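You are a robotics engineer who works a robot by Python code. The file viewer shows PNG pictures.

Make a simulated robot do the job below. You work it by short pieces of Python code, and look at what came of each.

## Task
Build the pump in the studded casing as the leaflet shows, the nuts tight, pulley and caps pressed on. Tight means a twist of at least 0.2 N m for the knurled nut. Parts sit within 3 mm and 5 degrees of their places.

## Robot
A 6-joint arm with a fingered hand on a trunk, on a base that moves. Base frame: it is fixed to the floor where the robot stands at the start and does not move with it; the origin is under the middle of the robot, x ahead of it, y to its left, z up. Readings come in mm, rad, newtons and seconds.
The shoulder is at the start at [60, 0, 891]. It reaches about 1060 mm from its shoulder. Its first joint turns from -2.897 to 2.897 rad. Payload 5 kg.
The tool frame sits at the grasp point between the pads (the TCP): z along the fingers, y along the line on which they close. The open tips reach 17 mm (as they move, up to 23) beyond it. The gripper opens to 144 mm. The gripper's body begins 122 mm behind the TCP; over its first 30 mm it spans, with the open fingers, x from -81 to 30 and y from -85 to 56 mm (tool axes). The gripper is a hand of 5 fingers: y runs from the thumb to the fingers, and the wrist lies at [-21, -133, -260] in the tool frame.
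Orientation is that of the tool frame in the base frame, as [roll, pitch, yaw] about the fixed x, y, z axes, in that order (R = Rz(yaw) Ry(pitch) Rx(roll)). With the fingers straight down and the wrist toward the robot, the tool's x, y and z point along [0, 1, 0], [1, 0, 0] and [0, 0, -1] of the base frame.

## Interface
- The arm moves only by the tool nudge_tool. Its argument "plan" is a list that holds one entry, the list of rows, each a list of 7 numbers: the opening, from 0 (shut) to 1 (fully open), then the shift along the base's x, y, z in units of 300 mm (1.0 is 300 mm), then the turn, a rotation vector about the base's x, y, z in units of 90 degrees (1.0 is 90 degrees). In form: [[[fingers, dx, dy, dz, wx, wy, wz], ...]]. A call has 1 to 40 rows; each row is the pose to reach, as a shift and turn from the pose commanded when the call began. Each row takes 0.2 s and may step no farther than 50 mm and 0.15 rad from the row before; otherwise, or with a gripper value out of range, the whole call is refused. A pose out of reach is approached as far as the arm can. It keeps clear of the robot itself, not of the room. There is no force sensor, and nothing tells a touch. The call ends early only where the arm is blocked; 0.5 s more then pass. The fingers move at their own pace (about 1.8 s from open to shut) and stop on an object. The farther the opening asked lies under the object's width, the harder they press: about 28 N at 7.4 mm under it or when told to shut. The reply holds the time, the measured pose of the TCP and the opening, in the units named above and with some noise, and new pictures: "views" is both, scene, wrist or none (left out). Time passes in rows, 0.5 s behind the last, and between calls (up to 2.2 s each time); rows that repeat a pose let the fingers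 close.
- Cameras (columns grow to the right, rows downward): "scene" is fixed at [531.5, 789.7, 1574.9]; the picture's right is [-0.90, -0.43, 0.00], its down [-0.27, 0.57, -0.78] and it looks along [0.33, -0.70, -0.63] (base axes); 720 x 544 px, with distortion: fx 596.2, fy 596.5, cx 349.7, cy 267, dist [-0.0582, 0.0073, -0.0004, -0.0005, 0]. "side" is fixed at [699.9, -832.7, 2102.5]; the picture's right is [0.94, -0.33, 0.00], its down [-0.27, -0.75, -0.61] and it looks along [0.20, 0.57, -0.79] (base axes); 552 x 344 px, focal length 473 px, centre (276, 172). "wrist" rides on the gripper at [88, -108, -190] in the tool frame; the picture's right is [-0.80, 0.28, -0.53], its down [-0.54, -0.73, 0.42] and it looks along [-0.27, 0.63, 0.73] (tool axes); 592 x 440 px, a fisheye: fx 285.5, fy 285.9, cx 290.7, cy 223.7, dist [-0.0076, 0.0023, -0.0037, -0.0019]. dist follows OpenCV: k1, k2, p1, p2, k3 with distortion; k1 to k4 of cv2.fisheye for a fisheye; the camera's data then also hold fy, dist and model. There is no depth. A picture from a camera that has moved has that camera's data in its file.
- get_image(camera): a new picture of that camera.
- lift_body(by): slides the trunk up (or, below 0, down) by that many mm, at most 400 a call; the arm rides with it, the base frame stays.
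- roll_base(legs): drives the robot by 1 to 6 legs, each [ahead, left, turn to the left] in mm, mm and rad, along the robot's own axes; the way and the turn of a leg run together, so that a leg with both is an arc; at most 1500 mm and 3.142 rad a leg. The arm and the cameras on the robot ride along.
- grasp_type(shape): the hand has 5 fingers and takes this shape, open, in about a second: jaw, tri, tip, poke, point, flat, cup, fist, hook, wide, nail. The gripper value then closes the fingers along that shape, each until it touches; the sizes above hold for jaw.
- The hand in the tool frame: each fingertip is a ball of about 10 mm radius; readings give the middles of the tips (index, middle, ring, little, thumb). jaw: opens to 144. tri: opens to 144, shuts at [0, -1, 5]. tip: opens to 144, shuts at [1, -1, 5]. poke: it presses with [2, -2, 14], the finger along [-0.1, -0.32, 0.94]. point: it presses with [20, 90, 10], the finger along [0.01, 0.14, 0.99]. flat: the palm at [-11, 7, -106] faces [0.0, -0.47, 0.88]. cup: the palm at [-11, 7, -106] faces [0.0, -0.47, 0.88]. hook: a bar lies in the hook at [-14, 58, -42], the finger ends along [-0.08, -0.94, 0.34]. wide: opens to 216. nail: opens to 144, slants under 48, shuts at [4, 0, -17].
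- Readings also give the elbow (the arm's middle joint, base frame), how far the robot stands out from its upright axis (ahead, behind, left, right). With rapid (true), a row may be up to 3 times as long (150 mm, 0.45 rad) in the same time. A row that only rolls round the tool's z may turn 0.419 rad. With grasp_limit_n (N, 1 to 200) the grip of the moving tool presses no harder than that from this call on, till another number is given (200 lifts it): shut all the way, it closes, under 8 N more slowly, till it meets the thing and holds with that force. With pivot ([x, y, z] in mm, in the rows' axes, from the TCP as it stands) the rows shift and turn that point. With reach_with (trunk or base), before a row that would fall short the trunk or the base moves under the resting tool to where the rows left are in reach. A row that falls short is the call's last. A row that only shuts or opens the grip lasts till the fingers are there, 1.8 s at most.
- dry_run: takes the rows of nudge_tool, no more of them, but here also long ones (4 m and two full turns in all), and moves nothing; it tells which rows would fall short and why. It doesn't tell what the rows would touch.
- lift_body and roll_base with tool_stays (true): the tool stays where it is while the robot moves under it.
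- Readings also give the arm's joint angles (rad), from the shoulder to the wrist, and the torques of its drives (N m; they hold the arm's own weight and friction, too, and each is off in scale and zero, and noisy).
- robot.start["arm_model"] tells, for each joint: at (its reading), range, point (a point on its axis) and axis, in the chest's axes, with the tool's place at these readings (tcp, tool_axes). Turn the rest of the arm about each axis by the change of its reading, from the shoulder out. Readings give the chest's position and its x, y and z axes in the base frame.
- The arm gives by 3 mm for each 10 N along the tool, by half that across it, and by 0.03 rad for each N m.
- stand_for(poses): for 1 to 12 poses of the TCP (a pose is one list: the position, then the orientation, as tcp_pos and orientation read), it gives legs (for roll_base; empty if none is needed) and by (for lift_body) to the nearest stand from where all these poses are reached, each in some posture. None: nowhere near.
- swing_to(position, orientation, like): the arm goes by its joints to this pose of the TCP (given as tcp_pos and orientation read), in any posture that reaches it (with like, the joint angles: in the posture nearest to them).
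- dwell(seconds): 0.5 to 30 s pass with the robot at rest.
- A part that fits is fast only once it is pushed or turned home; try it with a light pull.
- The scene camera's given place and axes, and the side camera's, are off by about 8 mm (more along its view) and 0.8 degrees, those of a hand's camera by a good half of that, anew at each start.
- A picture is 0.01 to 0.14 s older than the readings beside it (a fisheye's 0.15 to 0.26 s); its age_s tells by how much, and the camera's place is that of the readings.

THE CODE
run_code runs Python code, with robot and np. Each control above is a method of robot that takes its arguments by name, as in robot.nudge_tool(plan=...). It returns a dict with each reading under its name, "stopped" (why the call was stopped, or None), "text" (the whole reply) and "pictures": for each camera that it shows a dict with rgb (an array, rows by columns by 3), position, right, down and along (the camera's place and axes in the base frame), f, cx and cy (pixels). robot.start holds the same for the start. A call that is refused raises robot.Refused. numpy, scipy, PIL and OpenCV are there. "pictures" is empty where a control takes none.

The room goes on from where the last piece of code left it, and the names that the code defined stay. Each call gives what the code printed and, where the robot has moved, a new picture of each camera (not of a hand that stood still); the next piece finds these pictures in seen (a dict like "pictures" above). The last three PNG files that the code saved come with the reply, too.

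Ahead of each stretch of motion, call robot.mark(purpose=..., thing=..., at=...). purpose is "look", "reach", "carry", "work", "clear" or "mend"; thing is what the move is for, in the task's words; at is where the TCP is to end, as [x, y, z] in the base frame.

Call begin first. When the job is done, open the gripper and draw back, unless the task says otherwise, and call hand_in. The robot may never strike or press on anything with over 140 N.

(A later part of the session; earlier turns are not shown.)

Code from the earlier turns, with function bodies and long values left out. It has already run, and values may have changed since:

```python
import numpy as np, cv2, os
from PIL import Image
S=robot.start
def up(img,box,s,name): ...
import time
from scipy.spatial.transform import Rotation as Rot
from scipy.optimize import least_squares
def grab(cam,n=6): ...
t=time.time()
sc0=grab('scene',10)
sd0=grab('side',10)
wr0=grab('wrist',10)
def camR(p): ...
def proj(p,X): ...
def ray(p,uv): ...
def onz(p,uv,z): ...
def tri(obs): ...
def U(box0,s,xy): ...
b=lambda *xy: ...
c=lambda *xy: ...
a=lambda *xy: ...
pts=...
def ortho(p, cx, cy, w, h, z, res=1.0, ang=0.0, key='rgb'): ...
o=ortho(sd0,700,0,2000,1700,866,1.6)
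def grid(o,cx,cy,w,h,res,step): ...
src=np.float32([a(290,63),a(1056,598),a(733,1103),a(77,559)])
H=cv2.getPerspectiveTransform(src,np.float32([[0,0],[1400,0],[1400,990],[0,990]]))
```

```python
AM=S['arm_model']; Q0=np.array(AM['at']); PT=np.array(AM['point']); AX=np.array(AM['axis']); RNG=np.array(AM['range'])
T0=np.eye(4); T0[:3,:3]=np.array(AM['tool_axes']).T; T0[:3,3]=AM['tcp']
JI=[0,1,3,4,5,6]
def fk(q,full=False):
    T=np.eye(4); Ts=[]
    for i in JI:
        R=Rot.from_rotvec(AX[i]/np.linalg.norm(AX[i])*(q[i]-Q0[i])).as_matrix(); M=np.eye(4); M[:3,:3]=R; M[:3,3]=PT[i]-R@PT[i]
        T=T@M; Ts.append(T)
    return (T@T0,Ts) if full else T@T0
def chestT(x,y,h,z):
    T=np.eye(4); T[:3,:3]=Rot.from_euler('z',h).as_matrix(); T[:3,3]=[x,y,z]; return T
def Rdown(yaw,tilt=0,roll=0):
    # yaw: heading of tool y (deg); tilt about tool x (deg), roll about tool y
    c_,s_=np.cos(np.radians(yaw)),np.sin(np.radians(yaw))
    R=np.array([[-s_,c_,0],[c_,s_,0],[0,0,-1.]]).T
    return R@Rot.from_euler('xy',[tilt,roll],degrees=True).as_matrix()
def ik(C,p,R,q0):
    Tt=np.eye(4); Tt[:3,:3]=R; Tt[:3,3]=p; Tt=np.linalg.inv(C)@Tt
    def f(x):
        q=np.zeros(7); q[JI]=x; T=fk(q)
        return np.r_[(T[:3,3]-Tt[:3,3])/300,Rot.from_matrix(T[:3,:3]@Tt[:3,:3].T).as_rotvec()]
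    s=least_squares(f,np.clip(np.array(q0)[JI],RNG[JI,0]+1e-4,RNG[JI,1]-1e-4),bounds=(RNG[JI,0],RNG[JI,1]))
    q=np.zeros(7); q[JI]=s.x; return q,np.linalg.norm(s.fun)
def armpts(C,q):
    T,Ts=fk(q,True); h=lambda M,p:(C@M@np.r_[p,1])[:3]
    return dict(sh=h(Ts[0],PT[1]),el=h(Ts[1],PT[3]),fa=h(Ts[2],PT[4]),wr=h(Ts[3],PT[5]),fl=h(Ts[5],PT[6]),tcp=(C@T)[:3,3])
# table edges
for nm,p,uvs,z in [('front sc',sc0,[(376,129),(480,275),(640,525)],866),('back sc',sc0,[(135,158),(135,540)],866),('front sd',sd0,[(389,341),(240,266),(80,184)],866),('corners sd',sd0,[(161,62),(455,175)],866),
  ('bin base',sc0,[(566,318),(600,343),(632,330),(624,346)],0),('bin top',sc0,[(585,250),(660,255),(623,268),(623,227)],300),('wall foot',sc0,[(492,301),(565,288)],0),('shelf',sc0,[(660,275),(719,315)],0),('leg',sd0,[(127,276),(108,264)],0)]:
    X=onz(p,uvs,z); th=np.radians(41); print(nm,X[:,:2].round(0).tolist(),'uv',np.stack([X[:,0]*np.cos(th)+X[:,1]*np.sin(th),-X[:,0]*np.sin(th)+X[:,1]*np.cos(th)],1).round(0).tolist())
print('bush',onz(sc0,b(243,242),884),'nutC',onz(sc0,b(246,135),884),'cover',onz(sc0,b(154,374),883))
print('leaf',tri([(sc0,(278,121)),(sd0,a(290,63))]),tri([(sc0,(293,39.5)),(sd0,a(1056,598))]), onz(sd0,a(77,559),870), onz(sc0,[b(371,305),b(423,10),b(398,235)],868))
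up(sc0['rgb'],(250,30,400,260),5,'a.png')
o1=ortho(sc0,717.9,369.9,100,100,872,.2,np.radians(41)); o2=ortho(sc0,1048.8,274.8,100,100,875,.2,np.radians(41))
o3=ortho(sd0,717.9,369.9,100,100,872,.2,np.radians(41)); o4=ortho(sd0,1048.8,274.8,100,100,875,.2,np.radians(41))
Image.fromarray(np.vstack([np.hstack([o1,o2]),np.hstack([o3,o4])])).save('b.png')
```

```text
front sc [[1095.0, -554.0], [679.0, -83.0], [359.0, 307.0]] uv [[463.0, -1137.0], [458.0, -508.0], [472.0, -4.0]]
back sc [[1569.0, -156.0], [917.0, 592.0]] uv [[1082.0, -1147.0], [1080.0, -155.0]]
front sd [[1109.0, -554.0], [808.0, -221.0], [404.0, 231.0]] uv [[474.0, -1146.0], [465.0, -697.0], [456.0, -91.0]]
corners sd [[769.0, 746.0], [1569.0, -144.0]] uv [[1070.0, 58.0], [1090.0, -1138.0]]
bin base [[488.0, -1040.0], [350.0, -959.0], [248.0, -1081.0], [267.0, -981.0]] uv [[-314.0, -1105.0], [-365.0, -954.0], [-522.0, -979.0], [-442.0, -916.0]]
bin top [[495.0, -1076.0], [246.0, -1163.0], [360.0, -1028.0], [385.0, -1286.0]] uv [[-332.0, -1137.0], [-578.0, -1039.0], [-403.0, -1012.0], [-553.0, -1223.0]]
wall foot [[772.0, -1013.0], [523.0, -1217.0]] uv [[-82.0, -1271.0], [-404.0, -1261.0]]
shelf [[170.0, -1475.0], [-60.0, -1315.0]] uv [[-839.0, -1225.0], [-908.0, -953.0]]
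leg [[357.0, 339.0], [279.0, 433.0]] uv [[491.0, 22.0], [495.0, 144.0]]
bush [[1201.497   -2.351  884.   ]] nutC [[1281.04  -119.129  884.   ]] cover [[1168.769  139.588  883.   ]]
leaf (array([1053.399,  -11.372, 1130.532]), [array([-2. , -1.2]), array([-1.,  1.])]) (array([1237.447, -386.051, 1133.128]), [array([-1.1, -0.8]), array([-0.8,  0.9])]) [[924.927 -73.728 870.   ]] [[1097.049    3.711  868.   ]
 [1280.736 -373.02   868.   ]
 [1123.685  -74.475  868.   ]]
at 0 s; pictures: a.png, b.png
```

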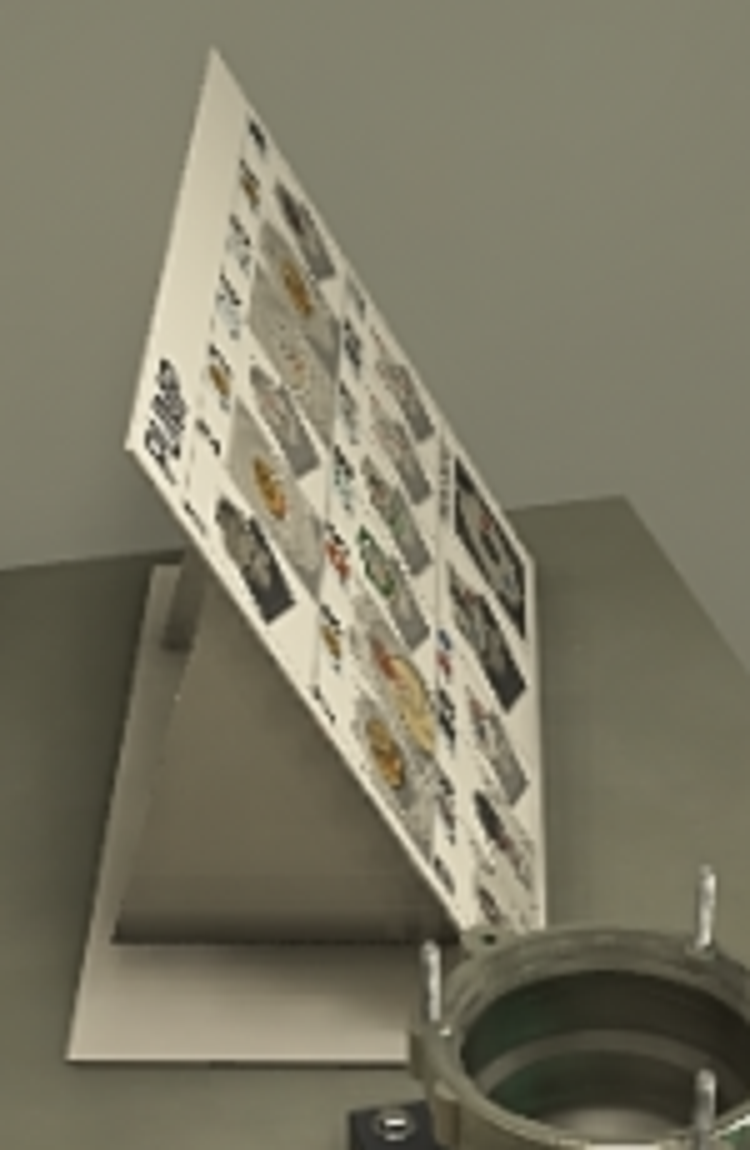

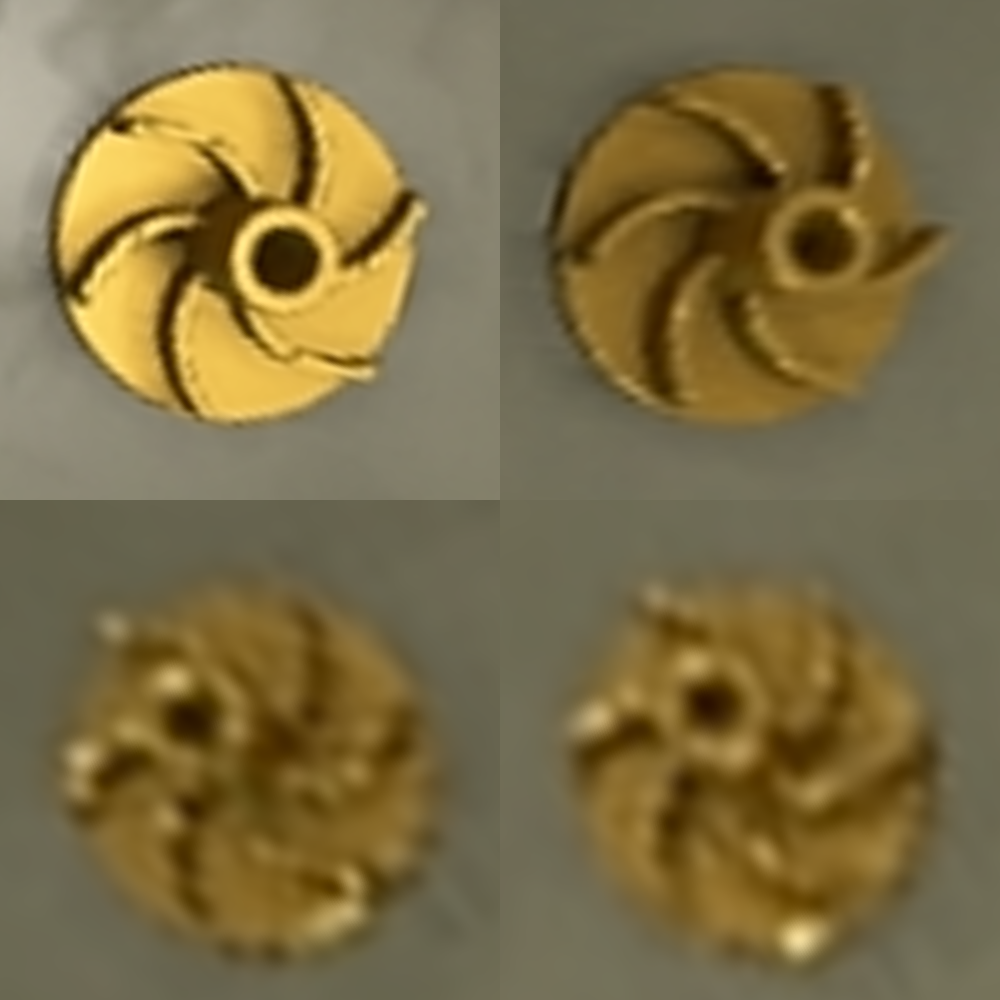

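```python
TH=np.radians(41); UV=np.array([[np.cos(TH),np.sin(TH)],[-np.sin(TH),np.cos(TH)]])
xy=lambda u,v:np.array([u,v])@UV
LF=np.array([[925,-74,870],[1053,-11,1131],[1237,-386,1133],[1105,-452,870.]])
ss,tt=np.meshgrid(np.linspace(0,1,31),np.linspace(0,1,43))
LP=(LF[0]+ss[...,None]*(LF[1]-LF[0])+tt[...,None]*(LF[2]-LF[1])).reshape(-1,3)
def segd(P,a_,b_):
    d=b_-a_; t=np.clip((P-a_)@d/(d@d),0,1); return np.linalg.norm(P-a_-t[:,None]*d,axis=1).min()
def clear(C,q):
    A=armpts(C,q); T=C@fk(q); h=lambda p:(T@np.r_[p,1])[:3]
    fa=min(segd(LP,A['fa'],A['wr'])-55,segd(LP,A['wr'],A['fl'])-60)
    hd=min(segd(LP,A['fl'],h([-25,30,-90]))-62,segd(LP,h([-25,30,-90]),h([-25,40,-20]))-60,segd(LP,h([88,-108,-190]),h([88,-108,-191]))-35,segd(LP,h([0,-70,-130]),h([0,-40,0]))-25)
    wall=1078-max([UV[0]@A['wr'][:2]+60,UV[0]@h([88,-108,-190])[:2]+35,UV[0]@h([-25,40,-90])[:2]+62])
    return round(fa),round(hd),round(wall)
for (u,v,z) in [(115,-560,1150),(115,-640,1150)]:
    B=xy(u,v); C=chestT(B[0],B[1],TH,z); print('stand',B)
    for nm,p,yaws in [('bush',(1201,-2,880),[-20,-40,-60]),('diff',(1365,-173,880),[0,-20,-40,-60]),('nutC',(1281,-119,875),[-20,-40,-60]),('red',(1271,92,875),[20,0,-30]),('cover',(1169,140,880),[20,0,-40]),('imp1',(718,370,880),[20,50,80]),('gasket',(610,240,880),[0,40,90]),('orange',(774,-88,875),[0,40,80]),('casing',(852,27,990),[-100,-80,-60,-40,-20,0,20,40,60,80,100,120,140,160])]:
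        for yw in yaws:
            q,e=ik(C,p,Rdown(yw),Q0); print('  ',nm,yw,q[JI].round(2),round(e,3),clear(C,q))
```

```text
stand [ 454.185 -347.191]
   bush -20 [ 0.19  0.89  1.29 -1.02  0.8   1.24] 0.0 (-21, 12, 113)
   bush -40 [ 0.15  1.    1.08 -1.08  1.16  1.36] 0.0 (9, 33, 68)
   bush -60 [ 0.13  1.19  0.74 -1.14  1.58  1.37] 0.0 (22, 61, 31)
   diff 0 [ 0.56  1.19  0.74 -0.34  0.68  0.09] 0.0 (-18, 65, 86)
   diff -20 [ 0.5   1.24  0.63 -0.72  0.88  0.6 ] 0.0 (-16, 77, 102)
   diff -40 [ 0.45  1.48  0.21 -0.95  1.31  0.77] 0.023 (-33, 90, 64)
   diff -60 [ 0.42  1.48  0.21 -1.09  1.5   1.04] 0.118 (-35, 85, 59)
   nutC -20 [ 0.4   0.97  1.15 -0.9   0.7   1.  ] 0.0 (-26, 32, 130)
   nutC -40 [ 0.34  1.08  0.96 -1.02  1.06  1.19] 0.0 (-14, 52, 84)
   nutC -60 [ 0.32  1.29  0.56 -1.12  1.52  1.2 ] 0.0 (-16, 78, 47)
   red 20 [ 0.24  1.16  0.8  -0.31  0.63  0.06] 0.0 (-11, 95, -32)
   red 0 [ 0.18  1.2   0.72 -0.71  0.82  0.62] 0.0 (-4, 97, -17)
   red -30 [ 0.11  1.48  0.21 -1.02  1.4   0.89] 0.044 (18, 113, -8)
   cover 20 [ 0.11  0.93  1.22 -0.53  0.46  0.48] 0.0 (24, 54, 14)
   cover 0 [ 0.04  0.97  1.14 -0.89  0.72  0.99] 0.0 (65, 78, 28)
   cover -40 [-0.04  1.3   0.53 -1.12  1.54  1.18] 0.0 (113, 135, -1)
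   imp1 20 [-0.69  0.79  1.47 -1.11  0.87  1.46] 0.0 (450, 400, 203)
   imp1 50 [-0.6   0.7   1.63 -1.    0.38  1.14] 0.0 (402, 399, 188)
   imp1 80 [-0.48  0.71  1.62  0.54  0.25 -0.82] 0.0 (349, 361, 185)
   gasket 0 [-0.9   0.59  1.84 -1.13  1.11  1.9 ] 0.0 (479, 340, 384)
   gasket 40 [-0.81  0.43  2.11 -1.45  0.55  1.86] 0.0 (424, 359, 359)
   gasket 90 [-0.55  0.41  2.15  1.7   0.22 -2.06] 0.0 (351, 350, 353)
   orange 0 [-0.25  0.14  2.57 -1.51  0.63  2.04] 0.128 (229, 39, 443)
   orange 40 [ 0.16  0.11  2.57  1.97  0.12 -2.16] 0.189 (183, 12, 397)
   orange 80 [ 0.41  0.15  2.57  1.23  0.67 -2.54] 0.027 (188, 59, 436)
   casing -100 [-0.21  0.55  1.57 -0.92  1.97  2.1 ] 0.0 (193, 103, 243)
   casing -80 [-0.27  0.47  1.7  -0.99  1.79  1.97] 0.0 (215, 88, 251)
   casing -60 [-0.31  0.37  1.85 -1.04  1.57  1.87] 0.0 (230, 73, 275)
   casing -40 [-0.33  0.26  2.01 -1.09  1.33  1.77] 0.0 (238, 59, 312)
   casing -20 [-0.31  0.15  2.15 -1.14  1.05  1.66] 0.0 (239, 49, 358)
   casing 0 [-0.25  0.05  2.27 -1.15  0.75  1.5 ] 0.0 (232, 45, 341)
   casing 20 [-0.14 -0.02  2.35 -1.04  0.43  1.21] 0.0 (219, 48, 327)
   casing 40 [-0.01 -0.03  2.36 -0.14  0.19  0.07] 0.0 (200, 58, 316)
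   casing 60 [ 0.11  0.01  2.31  0.79  0.39 -1.33] 0.0 (176, 72, 309)
   casing 80 [ 0.2   0.1   2.21  0.77  0.7  -1.8 ] 0.0 (149, 88, 308)
   casing 100 [ 0.23  0.21  2.07  0.6   0.99 -2.12] 0.0 (121, 95, 313)
   casing 120 [ 0.23  0.32  1.92  0.4   1.26 -2.39] 0.0 (94, 86, 323)
   casing 140 [ 0.2   0.43  1.76  0.19  1.51 -2.66] 0.0 (74, 72, 315)
   casing 160 [ 0.15  0.52  1.62 -0.03  1.74 -2.94] 0.0 (67, 66, 274)
stand [ 506.669 -407.567]
   bush -20 [ 0.07  0.86  1.34 -1.07  0.87  1.35] 0.0 (-22, 12, 113)
   bush -40 [ 0.03  0.98  1.12 -1.09  1.23  1.44] 0.0 (6, 33, 68)
   bush -60 [ 0.02  1.16  0.79 -1.14  1.64  1.45] 0.0 (16, 61, 31)
   diff 0 [ 0.46  1.02  1.04 -0.48  0.54  0.37] 0.0 (-9, 65, 86)
   diff -20 [ 0.4   1.07  0.95 -0.84  0.79  0.86] 0.0 (-3, 77, 102)
   diff -40 [ 0.35  1.22  0.68 -1.    1.18  1.04] 0.0 (-3, 98, 56)
   diff -60 [ 0.33  1.48  0.21 -1.14  1.64  1.05] 0.047 (-30, 109, 36)
   nutC -20 [ 0.28  0.89  1.3  -1.    0.73  1.19] 0.0 (-23, 32, 130)
   nutC -40 [ 0.24  1.    1.11 -1.06  1.08  1.33] 0.0 (-9, 52, 84)
   nutC -60 [ 0.21  1.17  0.79 -1.12  1.49  1.36] 0.0 (-3, 78, 47)
   red 20 [ 0.13  1.1   0.92 -0.44  0.59  0.29] 0.0 (-5, 95, -32)
   red 0 [ 0.07  1.15  0.82 -0.8   0.83  0.78] 0.0 (-4, 97, -17)
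   red -30 [ 0.01  1.48  0.21 -1.07  1.49  0.94] 0.033 (3, 117, -12)
   cover 20 [-0.01  0.92  1.24 -0.69  0.5   0.7 ] 0.0 (21, 54, 14)
   cover 0 [-0.07  0.97  1.14 -0.95  0.8   1.08] 0.0 (60, 78, 28)
   cover -40 [-0.14  1.38  0.37 -1.17  1.69  1.16] 0.0 (95, 135, -1)
   imp1 20 [-0.78  0.94  1.2  -1.07  1.03  1.36] 0.0 (442, 400, 203)
   imp1 50 [-0.7   0.82  1.42 -0.93  0.52  1.06] 0.0 (400, 399, 188)
   imp1 80 [-0.59  0.8   1.45  0.14  0.29 -0.36] 0.0 (344, 361, 185)
   gasket 0 [-0.98  0.73  1.59 -1.1   1.25  1.81] 0.0 (479, 340, 384)
   gasket 40 [-0.92  0.55  1.91 -1.3   0.66  1.71] 0.0 (424, 359, 359)
   gasket 90 [-0.69  0.49  2.    1.43  0.12 -1.62] 0.0 (351, 350, 353)
   orange 0 [-0.53  0.15  2.57 -1.45  0.75  2.17] 0.054 (247, 54, 464)
   orange 40 [-0.22  0.11  2.57 -1.87  0.17  1.98] 0.184 (194, 26, 400)
   orange 80 [ 0.14  0.15  2.57  1.41  0.54 -2.4 ] 0.08 (172, 52, 421)
   casing -100 [-0.34  0.61  1.48 -0.9   2.06  2.15] 0.0 (193, 103, 243)
   casing -80 [-0.4   0.54  1.59 -0.97  1.9   2.01] 0.0 (215, 88, 251)
   casing -60 [-0.45  0.44  1.74 -1.02  1.69  1.9 ] 0.0 (230, 73, 275)
   casing -40 [-0.48  0.33  1.9  -1.07  1.45  1.8 ] 0.0 (238, 59, 312)
   casing -20 [-0.48  0.22  2.06 -1.12  1.19  1.7 ] 0.0 (239, 49, 358)
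   casing 0 [-0.44  0.12  2.19 -1.15  0.9   1.57] 0.0 (232, 45, 341)
   casing 20 [-0.35  0.03  2.29 -1.12  0.58  1.37] 0.0 (219, 48, 327)
   casing 40 [-0.23 -0.    2.33 -0.76  0.27  0.81] 0.0 (200, 58, 316)
   casing 60 [-0.1   0.01  2.31  0.58  0.26 -0.89] 0.0 (176, 72, 309)
   casing 80 [-0.    0.08  2.23  0.81  0.56 -1.61] 0.0 (149, 88, 308)
   casing 100 [ 0.05  0.18  2.11  0.68  0.86 -1.97] 0.0 (121, 95, 313)
   casing 120 [ 0.07  0.29  1.96  0.49  1.15 -2.26] 0.0 (94, 86, 323)
   casing 140 [ 0.05  0.4   1.8   0.28  1.41 -2.53] 0.0 (74, 72, 315)
   casing 160 [ 0.01  0.5   1.65  0.06  1.65 -2.8 ] 0.0 (67, 66, 274)
at 0 s; pictures: none, as the robot has not moved
```

```python
for (u,v,z,hd) in [(120,-700,1181,41),(120,-780,1181,41),(120,-860,1181,41)]:
    B=xy(u,v); C=chestT(B[0],B[1],np.radians(hd),z); print('stand',B)
    for nm,p,yaws in [('bush',(1201,-2,880),[-40,-50,-60,-70]),('diff',(1365,-173,880),[-10,-25,-40,-55]),('nutC',(1281,-119,875),[-30,-45,-60,-75]),('red',(1271,92,875),[0,-15,-30]),('cover',(1169,140,880),[20,0,-20]),('imp1',(718,370,880),[20,50,80]),('imp2',(1049,275,880),[20,50]),('gasket',(610,240,880),[20,50,90])]:
        for yw in yaws:
            q,e=ik(C,p,Rdown(yw),[0,.9,0,1.3,-1,.8,1.2]); print('  ',nm,yw,q[JI].round(2),round(e,3),clear(C,q))
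up(sc0['rgb'],(500,0,720,230),5,'a.png')
up(sd0['rgb'],(0,100,180,344),5,'b.png')
up(sc0['rgb'],(140,150,260,310),8,'c.png')
```

```text
stand [ 549.806 -449.57 ]
   bush -40 [-0.06  1.02  1.14 -1.1   1.24  1.54] 0.0 (6, 33, 68)
   bush -50 [-0.06  1.09  1.   -1.11  1.43  1.55] 0.0 (14, 47, 48)
   bush -60 [-0.06  1.19  0.82 -1.13  1.64  1.54] 0.0 (16, 61, 31)
   bush -70 [-0.06  1.32  0.56 -1.19  1.89  1.49] 0.0 (9, 76, 17)
   diff -10 [ 0.35  1.    1.17 -0.85  0.58  0.93] 0.0 (2, 70, 94)
   diff -25 [ 0.31  1.05  1.07 -0.98  0.82  1.14] 0.0 (9, 81, 90)
   diff -40 [ 0.28  1.15  0.89 -1.04  1.11  1.24] 0.0 (14, 98, 56)
   diff -55 [ 0.26  1.32  0.57 -1.1   1.46  1.23] 0.0 (5, 118, 28)
   nutC -30 [ 0.17  0.94  1.3  -1.1   0.89  1.44] 0.0 (-12, 41, 106)
   nutC -45 [ 0.14  1.03  1.13 -1.1   1.16  1.49] 0.0 (1, 58, 74)
   nutC -60 [ 0.13  1.15  0.91 -1.11  1.45  1.5 ] 0.0 (8, 78, 47)
   nutC -75 [ 0.13  1.34  0.55 -1.18  1.82  1.44] 0.0 (-1, 101, 28)
   red 0 [-0.01  1.17  0.86 -0.88  0.82  0.93] 0.0 (2, 97, -17)
   red -15 [-0.05  1.29  0.64 -0.98  1.13  1.05] 0.0 (5, 109, -5)
   red -30 [-0.07  1.52  0.21 -1.09  1.51  1.02] 0.029 (-5, 118, -14)
   cover 20 [-0.1   0.96  1.25 -0.83  0.51  0.9 ] 0.0 (19, 54, 14)
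   cover 0 [-0.16  1.03  1.12 -1.    0.83  1.2 ] 0.0 (56, 78, 28)
   cover -20 [-0.2   1.16  0.86 -1.07  1.21  1.29] 0.0 (82, 108, 44)
   imp1 20 [-0.85  1.12  0.95 -1.06  1.14  1.31] 0.0 (422, 400, 203)
   imp1 50 [-0.77  0.96  1.24 -0.93  0.6   1.07] 0.0 (390, 399, 188)
   imp1 80 [-0.67  0.94  1.29 -0.05  0.31 -0.11] 0.0 (337, 361, 185)
   imp2 20 [-0.36  1.08  1.01 -0.91  0.77  1.01] 0.0 (171, 190, 16)
   imp2 50 [-0.26  1.02  1.12 -0.29  0.41  0.15] 0.0 (113, 150, 0)
   gasket 20 [-1.03  0.78  1.58 -1.16  1.02  1.74] 0.0 (454, 347, 370)
   gasket 50 [-0.96  0.67  1.8  -1.33  0.56  1.69] 0.0 (409, 366, 355)
   gasket 90 [-0.79  0.63  1.86 -1.62 -0.05  1.58] 0.0 (351, 350, 353)
stand [ 602.291 -509.946]
   bush -40 [-0.17  1.05  1.09 -1.1   1.35  1.56] 0.0 (2, 33, 68)
   bush -50 [-0.17  1.13  0.93 -1.11  1.54  1.57] 0.0 (8, 47, 48)
   bush -60 [-0.17  1.24  0.73 -1.15  1.76  1.54] 0.0 (7, 61, 31)
   bush -70 [-0.16  1.41  0.4  -1.25  2.07  1.44] 0.0 (-7, 76, 17)
   diff -10 [ 0.24  0.93  1.3  -0.98  0.6   1.15] 0.0 (6, 70, 94)
   diff -25 [ 0.2   0.99  1.19 -1.05  0.86  1.29] 0.0 (14, 81, 90)
   diff -40 [ 0.17  1.08  1.01 -1.07  1.13  1.36] 0.0 (20, 98, 56)
   diff -55 [ 0.15  1.22  0.75 -1.11  1.45  1.37] 0.0 (19, 118, 28)
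   nutC -30 [ 0.05  0.92  1.34 -1.12  0.96  1.53] 0.0 (-10, 41, 106)
   nutC -45 [ 0.03  1.01  1.17 -1.1   1.23  1.56] 0.0 (3, 58, 74)
   nutC -60 [ 0.02  1.12  0.95 -1.11  1.51  1.57] 0.0 (11, 78, 47)
   nutC -75 [ 0.03  1.29  0.64 -1.17  1.85  1.53] 0.0 (7, 101, 28)
   red 0 [-0.12  1.19  0.82 -0.92  0.92  1.  ] 0.0 (0, 97, -17)
   red -15 [-0.15  1.35  0.53 -1.02  1.25  1.06] 0.0 (-6, 109, -5)
   red -30 [-0.17  1.52  0.21 -1.12  1.57  1.08] 0.052 (-19, 110, -5)
   cover 20 [-0.22  1.    1.18 -0.88  0.61  0.99] 0.0 (15, 54, 14)
   cover 0 [-0.27  1.09  1.01 -1.01  0.95  1.21] 0.0 (48, 78, 28)
   cover -20 [-0.31  1.27  0.67 -1.09  1.37  1.26] 0.0 (67, 108, 44)
   imp1 20 [-0.92  1.52  0.21 -1.08  1.5   1.  ] 0.024 (362, 394, 207)
   imp1 50 [-0.85  1.16  0.87 -0.86  0.81  0.9 ] 0.0 (364, 399, 188)
   imp1 80 [-0.76  1.1   0.99 -0.24  0.48  0.05] 0.0 (318, 361, 185)
   imp2 20 [-0.46  1.22  0.76 -0.91  0.94  0.96] 0.0 (155, 190, 16)
   imp2 50 [-0.37  1.11  0.96 -0.43  0.52  0.31] 0.0 (103, 150, 0)
   gasket 20 [-1.09  0.96  1.25 -1.11  1.19  1.59] 0.0 (454, 347, 370)
   gasket 50 [-1.03  0.81  1.53 -1.16  0.68  1.49] 0.0 (409, 366, 355)
   gasket 90 [-0.88  0.75  1.64 -0.19  0.12  0.15] 0.0 (351, 350, 353)
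stand [ 654.776 -570.323]
   bush -40 [-0.28  1.11  0.97 -1.11  1.48  1.55] 0.0 (-4, 33, 68)
   bush -50 [-0.28  1.21  0.78 -1.14  1.69  1.54] 0.0 (-1, 47, 48)
   bush -60 [-0.27  1.36  0.5  -1.21  1.96  1.47] 0.0 (-8, 61, 31)
   bush -70 [-0.26  1.51  0.21 -1.32  2.24  1.38] 0.032 (-24, 65, 28)
   diff -10 [ 0.12  0.9   1.37 -1.06  0.66  1.3 ] 0.0 (8, 70, 94)
   diff -25 [ 0.08  0.96  1.25 -1.08  0.92  1.4 ] 0.0 (17, 81, 90)
   diff -40 [ 0.05  1.05  1.07 -1.09  1.19  1.45] 0.0 (24, 98, 56)
   diff -55 [ 0.04  1.18  0.82 -1.12  1.5   1.46] 0.0 (25, 118, 28)
   nutC -30 [-0.08  0.92  1.34 -1.12  1.05  1.58] 0.0 (-10, 41, 106)
   nutC -45 [-0.09  1.01  1.16 -1.1   1.31  1.61] 0.0 (3, 58, 74)
   nutC -60 [-0.09  1.13  0.93 -1.11  1.6   1.62] 0.0 (11, 78, 47)
   nutC -75 [-0.08  1.3   0.61 -1.17  1.94  1.57] 0.0 (6, 101, 28)
   red 0 [-0.23  1.26  0.69 -0.95  1.05  1.01] 0.0 (-5, 97, -17)
   red -15 [-0.25  1.52  0.21 -1.07  1.46  0.97] 0.015 (-30, 105, -2)
   red -30 [-0.27  1.52  0.21 -1.14  1.61  1.15] 0.094 (-30, 96, 9)
   cover 20 [-0.33  1.07  1.05 -0.9   0.73  1.01] 0.0 (9, 54, 14)
   cover 0 [-0.38  1.19  0.81 -1.02  1.11  1.17] 0.0 (37, 78, 28)
   cover -20 [-0.41  1.51  0.21 -1.15  1.65  1.09] 0.017 (41, 103, 48)
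   imp1 20 [-0.97  1.52  0.21 -1.06  1.4   1.1 ] 0.182 (333, 355, 229)
   imp1 50 [-0.92  1.52  0.21 -0.83  1.12  0.66] 0.051 (311, 384, 196)
   imp1 80 [-0.83  1.48  0.26 -0.37  0.89 -0.01] 0.0 (276, 361, 185)
   imp2 20 [-0.55  1.52  0.21 -0.92  1.24  0.77] 0.023 (127, 183, 21)
   imp2 50 [-0.47  1.26  0.68 -0.51  0.7   0.35] 0.0 (88, 150, 0)
   gasket 20 [-1.14  1.21  0.78 -1.11  1.43  1.37] 0.0 (439, 347, 370)
   gasket 50 [-1.09  0.99  1.2  -1.04  0.84  1.29] 0.0 (409, 366, 355)
   gasket 90 [-0.96  0.9   1.37 -0.34  0.28  0.28] 0.0 (351, 350, 353)
at 0 s; pictures: a.png, b.png, c.png
```

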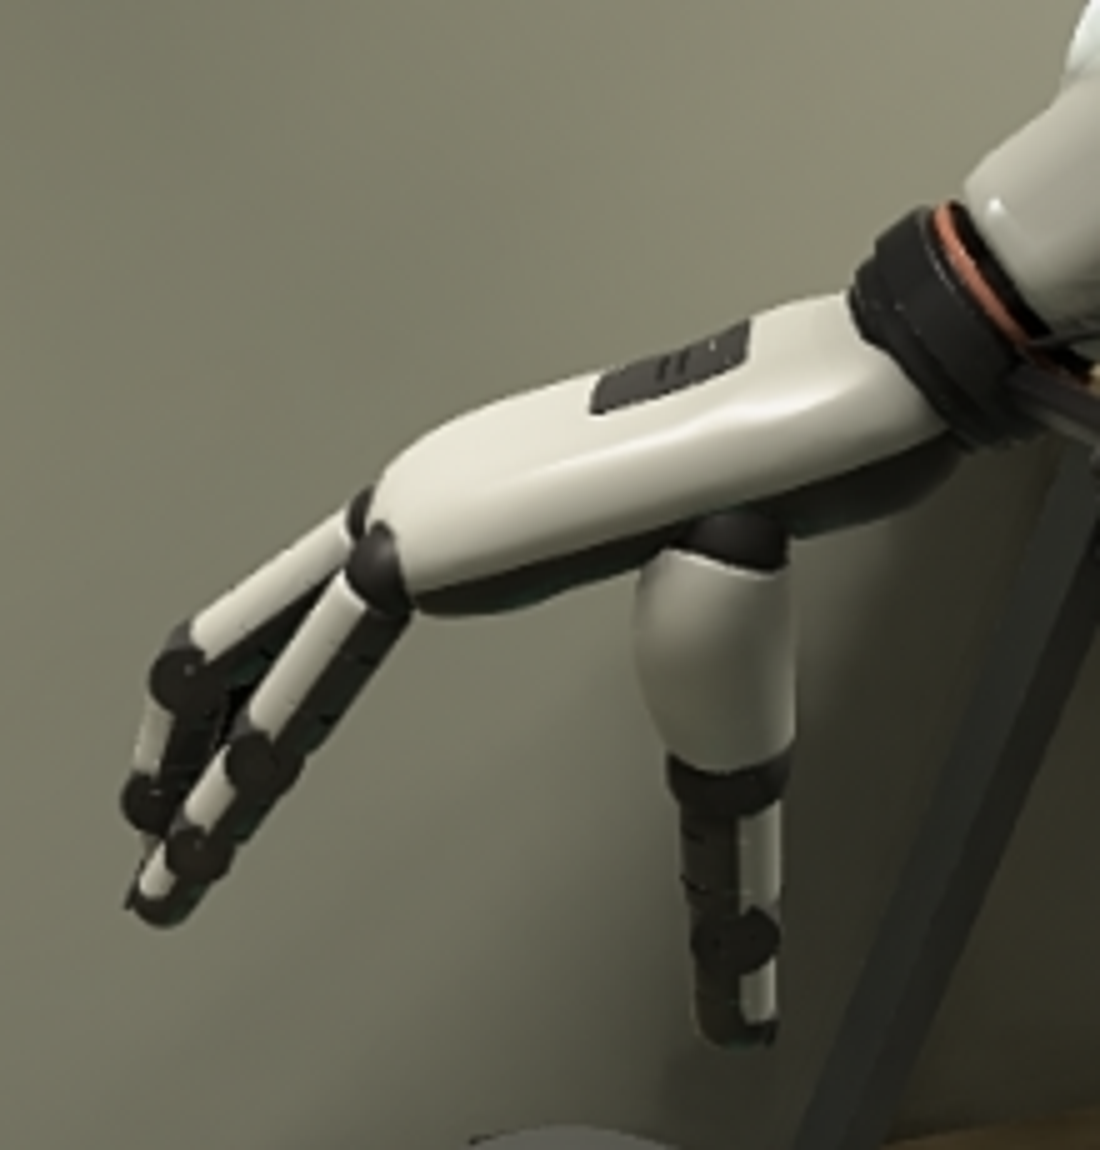

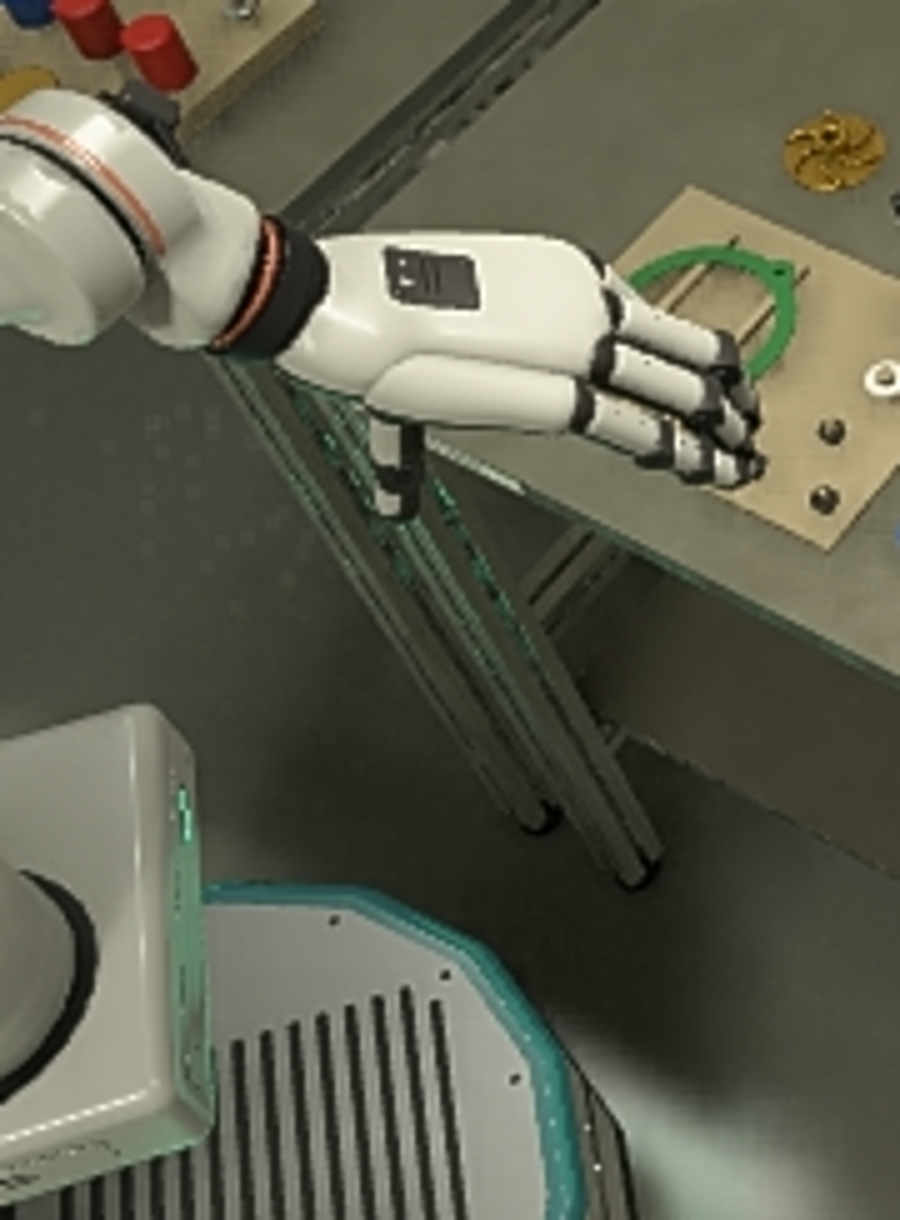

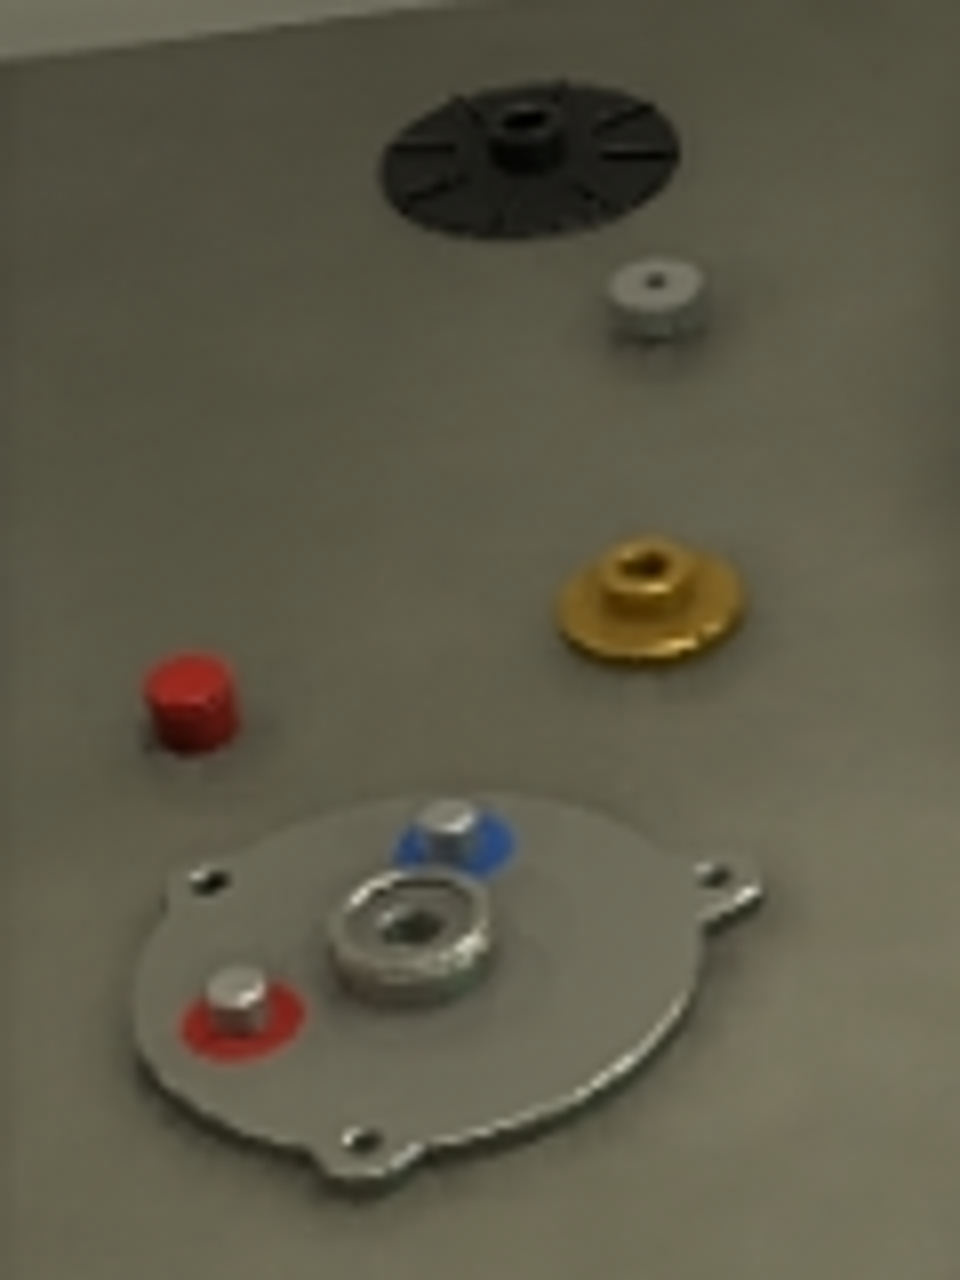

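```python
def Rori(o): return Rot.from_euler('xyz',o).as_matrix()
R00=Rori(S['orientation']); P00=np.array(S['tcp_pos'])
WC_R=camR(wr0)@R00   # tool->cam
WC_P=R00.T@(wr0['position']-P00); print(WC_R,WC_P)
def wcam(p,R):
    q={k:wr0[k] for k in('f','fy','cx','cy','dist','model')}; M=WC_R@R.T
    q.update(position=np.array(p)+R@WC_P,right=M[0],down=M[1],along=M[2]); return q
tex=cv2.warpPerspective(sd0['rgb'],H,(1400,990),flags=cv2.INTER_LANCZOS4)
hm=np.zeros((440,592),np.uint8); cv2.fillPoly(hm,[np.array([(292,215),(330,180),(375,152),(420,160),(560,270),(592,270),(592,440),(540,440),(425,315),(330,368),(250,398),(236,378),(300,320),(320,275),(345,245),(310,235)])],1)
gu,gv=np.meshgrid(np.arange(592),np.arange(440)); GUV=np.stack([gu,gv],-1).reshape(-1,2)
def simview(p,R):
    q=wcam(p,R); d=ray(q,GUV); e1=LF[2]-LF[1]; e2=LF[0]-LF[1]; n=np.cross(e1,e2)
    t=((LF[1]-q['position'])@n)/(d@n); X=q['position']+d*t[:,None]-LF[1]
    mu=(X@e1/(e1@e1)*1400); mv=(X@e2/(e2@e2)*990); mu[t<0]=-9
    im=cv2.remap(tex,mu.reshape(440,592).astype(np.float32),mv.reshape(440,592).astype(np.float32),cv2.INTER_AREA)
    im[hm>0]=im[hm>0]//3+60; return im
NV=np.array([.897,.441,0]); EV=np.array([.441,-.897,0])
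ne=lambda n,e,z:np.r_[(LF[1]+n*NV+e*EV)[:2],z]
B=xy(122,-690); ims=[]
for (n,e,z,yw,tl,zc) in [(-200,330,1080,10,0,891),(-170,330,1060,20,15,891),(-150,300,1050,-5,15,891),(-140,330,1100,10,25,891),(-130,260,1060,-20,10,891),(-110,200,1160,20,0,951)]:
    p=ne(n,e,z); R=Rdown(yw,-tl); C=chestT(B[0],B[1],np.radians(35),zc); q,er=ik(C,p,R,Q0)
    print(p,R[:,2],q[JI].round(2),round(er,3),clear(C,q)); ims.append(simview(p,R))
Image.fromarray(np.vstack([np.hstack(ims[:3]),np.hstack(ims[3:])])).save('a.png')
```

```text
[[-0.797  0.281 -0.534]
 [-0.54  -0.727  0.423]
 [-0.269  0.626  0.732]] [  87.73  -107.783 -188.864]
[1019.13 -395.21 1080.  ] [ 0.  0. -1.] [ 0.72 -0.39  1.79 -0.18  1.32 -0.68] 0.0 (270, 72, 485)
[1046.04 -381.98 1060.  ] [ 0.243  0.089 -0.966] [ 0.83 -0.47  2.01  0.32  1.02 -1.05] 0.0 (262, 41, 472)
[1050.75 -346.25 1050.  ] [ 0.258 -0.023 -0.966] [ 0.4  -0.52  2.07 -0.58  0.87  0.23] 0.0 (231, 32, 457)
[1072.95 -368.75 1100.  ] [ 0.416  0.073 -0.906] [ 0.7  -0.55  2.05  0.23  0.71 -0.65] 0.0 (265, 46, 463)
[1051.05 -301.55 1060.  ] [ 0.163 -0.059 -0.985] [ 0.14 -0.36  1.89 -1.01  1.28  0.62] 0.0 (198, 26, 431)
[1042.53 -238.91 1160.  ] [ 0.  0. -1.] [ 0.31 -0.25  1.63 -0.34  1.32 -0.42] 0.0 (248, 27, 358)
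at 0 s; pictures: a.png
```

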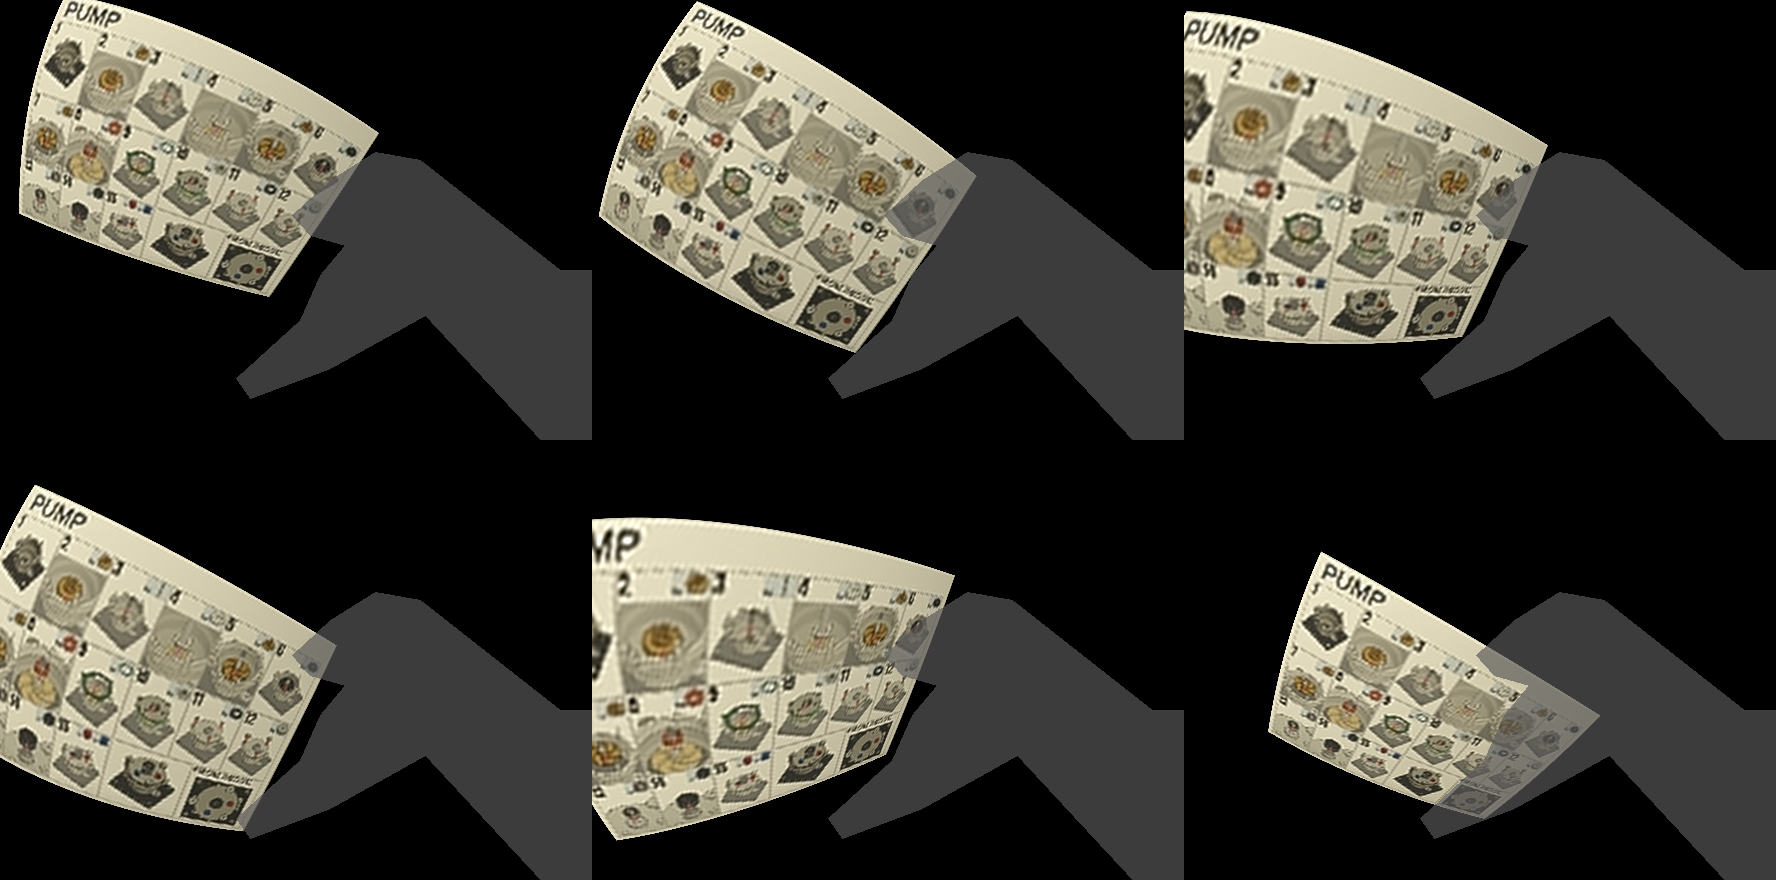

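```python
from scipy.spatial.transform import Slerp
class G: pass
st=G(); st.p=np.array([536.5,-40.8,1119.1]); st.R=Rdown(0.0); st.gap=144.; st.last=S; st.log=[]
def show(r,keys=('time','tcp_pos','finger_gap','joint angles','joint torques','stopped')):
    st.last=r; st.log.append(r)
    R=Rori(r['orientation']); 
    print({k:r.get(k) for k in keys},'yaw',round(np.degrees(np.arctan2(R[1,1],R[0,1])),2),'z',R[:,2].round(4),'chest z',r['chest position'][2])
    if r.get('stopped'): print(r['text'])
def mkrows(wps,v=45.,w=0.13,blend=40.,acc=2.0,slow_end=None,p0=None,R0=None,g0=None):
    # wps: list of (p,R or None,gap or None); flowing path, rounded corners, eased ends
    P=[st.p if p0 is None else p0]; Rs=[st.R if R0 is None else R0]; Gs=[st.gap if g0 is None else g0]
    for p,R,g in wps:
        P.append(P[-1] if p is None else np.array(p,float)); Rs.append(Rs[-1] if R is None else R); Gs.append(Gs[-1] if g is None else g)
    X=np.array([np.r_[p,Rot.from_matrix(R@Rs[0].T).as_rotvec(),g] for p,R,g in zip(P,Rs,Gs)])
    for i in range(1,len(X)):   # unwrap
        d=Rot.from_matrix(Rs[i]@Rs[i-1].T).as_rotvec(); guess=X[i-1,3:6]+d; r=X[i,3:6]; n=np.linalg.norm(r)
        if n>1e-6:
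            alt=r/n*(n-2*np.pi)
            if np.linalg.norm(alt-guess)<np.linalg.norm(r-guess): X[i,3:6]=alt
    pts=[X[0]]
    for i in range(1,len(X)-1):
        l0=max(np.linalg.norm(X[i,:3]-X[i-1,:3]),1e-6); l1=max(np.linalg.norm(X[i+1,:3]-X[i,:3]),1e-6)
        bl=blend[i-1] if hasattr(blend,'__len__') else blend
        A=X[i]+(X[i-1]-X[i])*min(.5,bl/l0); Bq=X[i]+(X[i+1]-X[i])*min(.5,bl/l1)
        for t in np.linspace(0,1,12): pts.append((1-t)**2*A+2*t*(1-t)*X[i]+t*t*Bq)
    pts.append(X[-1]); pts=np.array(pts)
    D=np.vstack([np.linspace(pts[i],pts[i+1],25,endpoint=False) for i in range(len(pts)-1)]+[pts[-1:]])
    dl=np.linalg.norm(np.diff(D[:,:3],axis=0),axis=1); rem=np.cumsum(dl[::-1])[::-1]
    vv=np.full(len(dl),float(v))
    if slow_end: vv=np.minimum(v,slow_end[1]+np.maximum(0,rem-slow_end[0])*0.5)
    ds=np.maximum.reduce([dl/vv,np.linalg.norm(np.diff(D[:,3:6],axis=0),axis=1)/w,np.abs(np.diff(D[:,6]))/18])+1e-9
    s=np.r_[0,np.cumsum(ds)]; L=s[-1]; ta=min(acc,np.sqrt(L*acc)) if acc>0 else 0
    n=max(1,int(np.ceil(L+ta))); t=np.arange(1,n+1)/n
    if ta>0:
        f=min(.5,ta/n); vm=1/(1-f); u=np.where(t<f,vm*t*t/(2*f),np.where(t>1-f,1-vm*(1-t)**2/(2*f),vm*(t-f/2)))
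    else: u=t
    Y=np.stack([np.interp(u*L,s,D[:,k]) for k in range(7)],1)
    return [(y[:3],Rot.from_rotvec(y[3:6]).as_matrix()@Rs[0],y[6]) for y in Y]
def torows(poses):
    rows=[]; prev=np.zeros(3); Rp=st.R
    for p,R,g in poses:
        r=Rot.from_matrix(R@st.R.T).as_rotvec(); n=np.linalg.norm(r)
        if n>1e-6:
            alt=r/n*(n-2*np.pi)
            if np.linalg.norm(alt-prev)<np.linalg.norm(r-prev): r=alt
        prev=r; rows.append([float(np.clip(g/144,0,1))]+[float(x) for x in (p-st.p)/300]+[float(x) for x in r/(np.pi/2)])
    return rows
def send(poses,**kw):
    while poses:
        ch,poses=poses[:40],poses[40:]
        r=robot.nudge_tool(plan=[torows(ch)],**kw); st.p,st.R,st.gap=np.array(ch[-1][0]),ch[-1][1],ch[-1][2]
        show(r); print('  rows',len(ch),'err',(np.array(r['tcp_pos'])-st.p).round(1),Rot.from_matrix(Rori(r['orientation'])@st.R.T).as_rotvec().round(4))
        if r.get('stopped') or np.linalg.norm(np.array(r['tcp_pos'])-st.p)>15: print('!! check',r['text']); break
    return r
def go(wps,limit=None,**kw):
    return send(mkrows(wps,**kw),**({'grasp_limit_n':limit} if limit else {}))
robot.mark(purpose='look',thing='leaflet',at=[1037,-364,1065])
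r=robot.grasp_type(shape='tri'); show(r); print(r['fingertips'])
r=go([((492,-53,1065),Rdown(-1,-15),50)]); print(r['text'])
```

```text
{'time': 0.9, 'tcp_pos': [536.3, -40.8, 1119.8], 'finger_gap': 142.0, 'joint angles': [0.178, -0.225, 0.0, 1.555, -0.281, 1.389, -0.581], 'joint torques': [-0.32, -9.51, -0.96, -21.85, 0.45, -1.2, -0.08], 'stopped': None} yaw -0.05 z [ 0.001 -0.    -1.   ] chest z 891.3
[[12.1, 81.5, 4.6], [-13.2, 81.5, 6.8], [-35.9, -9.5, -74.0], [-52.3, -12.7, -79.9], [0.1, -82.6, 2.5]]
{'time': 2.6, 'tcp_pos': [506.4, -48.3, 1081.8], 'finger_gap': 72.0, 'joint angles': [0.248, -0.469, 0.0, 1.913, -0.061, 1.052, -0.583], 'joint torques': [-0.36, -6.54, -1.23, -22.73, 0.65, -1.35, 0.04], 'stopped': None} yaw -0.63 z [ 0.176 -0.001 -0.984] chest z 891.3
  rows 8 err [14.4  4.7 16.8] [0.002 0.085 0.007]
!! check time: 2.6
tcp_pos: [506.4, -48.3, 1081.8]
orientation: [2.965, -0.001, 1.56]
finger_gap: 72.0
shape: tri
fingertips: [[12.4, 43.9, 6.1], [-13.7, 45.7, 4.9], [-34.5, -10.0, -78.6], [-52.2, -11.9, -88.4], [0.1, -47.7, 4.2]]
joint angles: [0.248, -0.469, 0.0, 1.913, -0.061, 1.052, -0.583]
joint torques: [-0.36, -6.54, -1.23, -22.73, 0.65, -1.35, 0.04]
elbow: [-59.5, 30.8, 1222.9]
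out of reach, approached as far as the arm can: row 6 (row 6: the arm would meet the robot's body; short by 10.0 mm and 0.035 rad)
joints allow a turn about the tool's z of: [0.0, -1.745]
trunk travel left (down, up): [-300.0, 290.0]
robot x, y, heading: [-0.5, -0.6, -0.003]
stands out: [590.0, 319.0, 319.0, 319.0]
chest position: [-0.9, 0.8, 891.3]
chest axes: [[1.0, 0.0, -0.0001], [0.0, 1.0, -0.0003], [0.0001, 0.0003, 1.0]]
time: 2.6
tcp_pos: [506.4, -48.3, 1081.8]
orientation: [2.965, -0.001, 1.56]
finger_gap: 72.0
shape: tri
fingertips: [[12.4, 43.9, 6.1], [-13.7, 45.7, 4.9], [-34.5, -10.0, -78.6], [-52.2, -11.9, -88.4], [0.1, -47.7, 4.2]]
joint angles: [0.248, -0.469, 0.0, 1.913, -0.061, 1.052, -0.583]
joint torques: [-0.36, -6.54, -1.23, -22.73, 0.65, -1.35, 0.04]
elbow: [-59.5, 30.8, 1222.9]
out of reach, approached as far as the arm can: row 6 (row 6: the arm would meet the robot's body; short by 10.0 mm and 0.035 rad)
joints allow a turn about the tool's z of: [0.0, -1.745]
trunk travel left (down, up): [-300.0, 290.0]
robot x, y, heading: [-0.5, -0.6, -0.003]
stands out: [590.0, 319.0, 319.0, 319.0]
chest position: [-0.9, 0.8, 891.3]
chest axes: [[1.0, 0.0, -0.0001], [0.0, 1.0, -0.0003], [0.0001, 0.0003, 1.0]]
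at 3 s; pictures: scene, wrist, side
```

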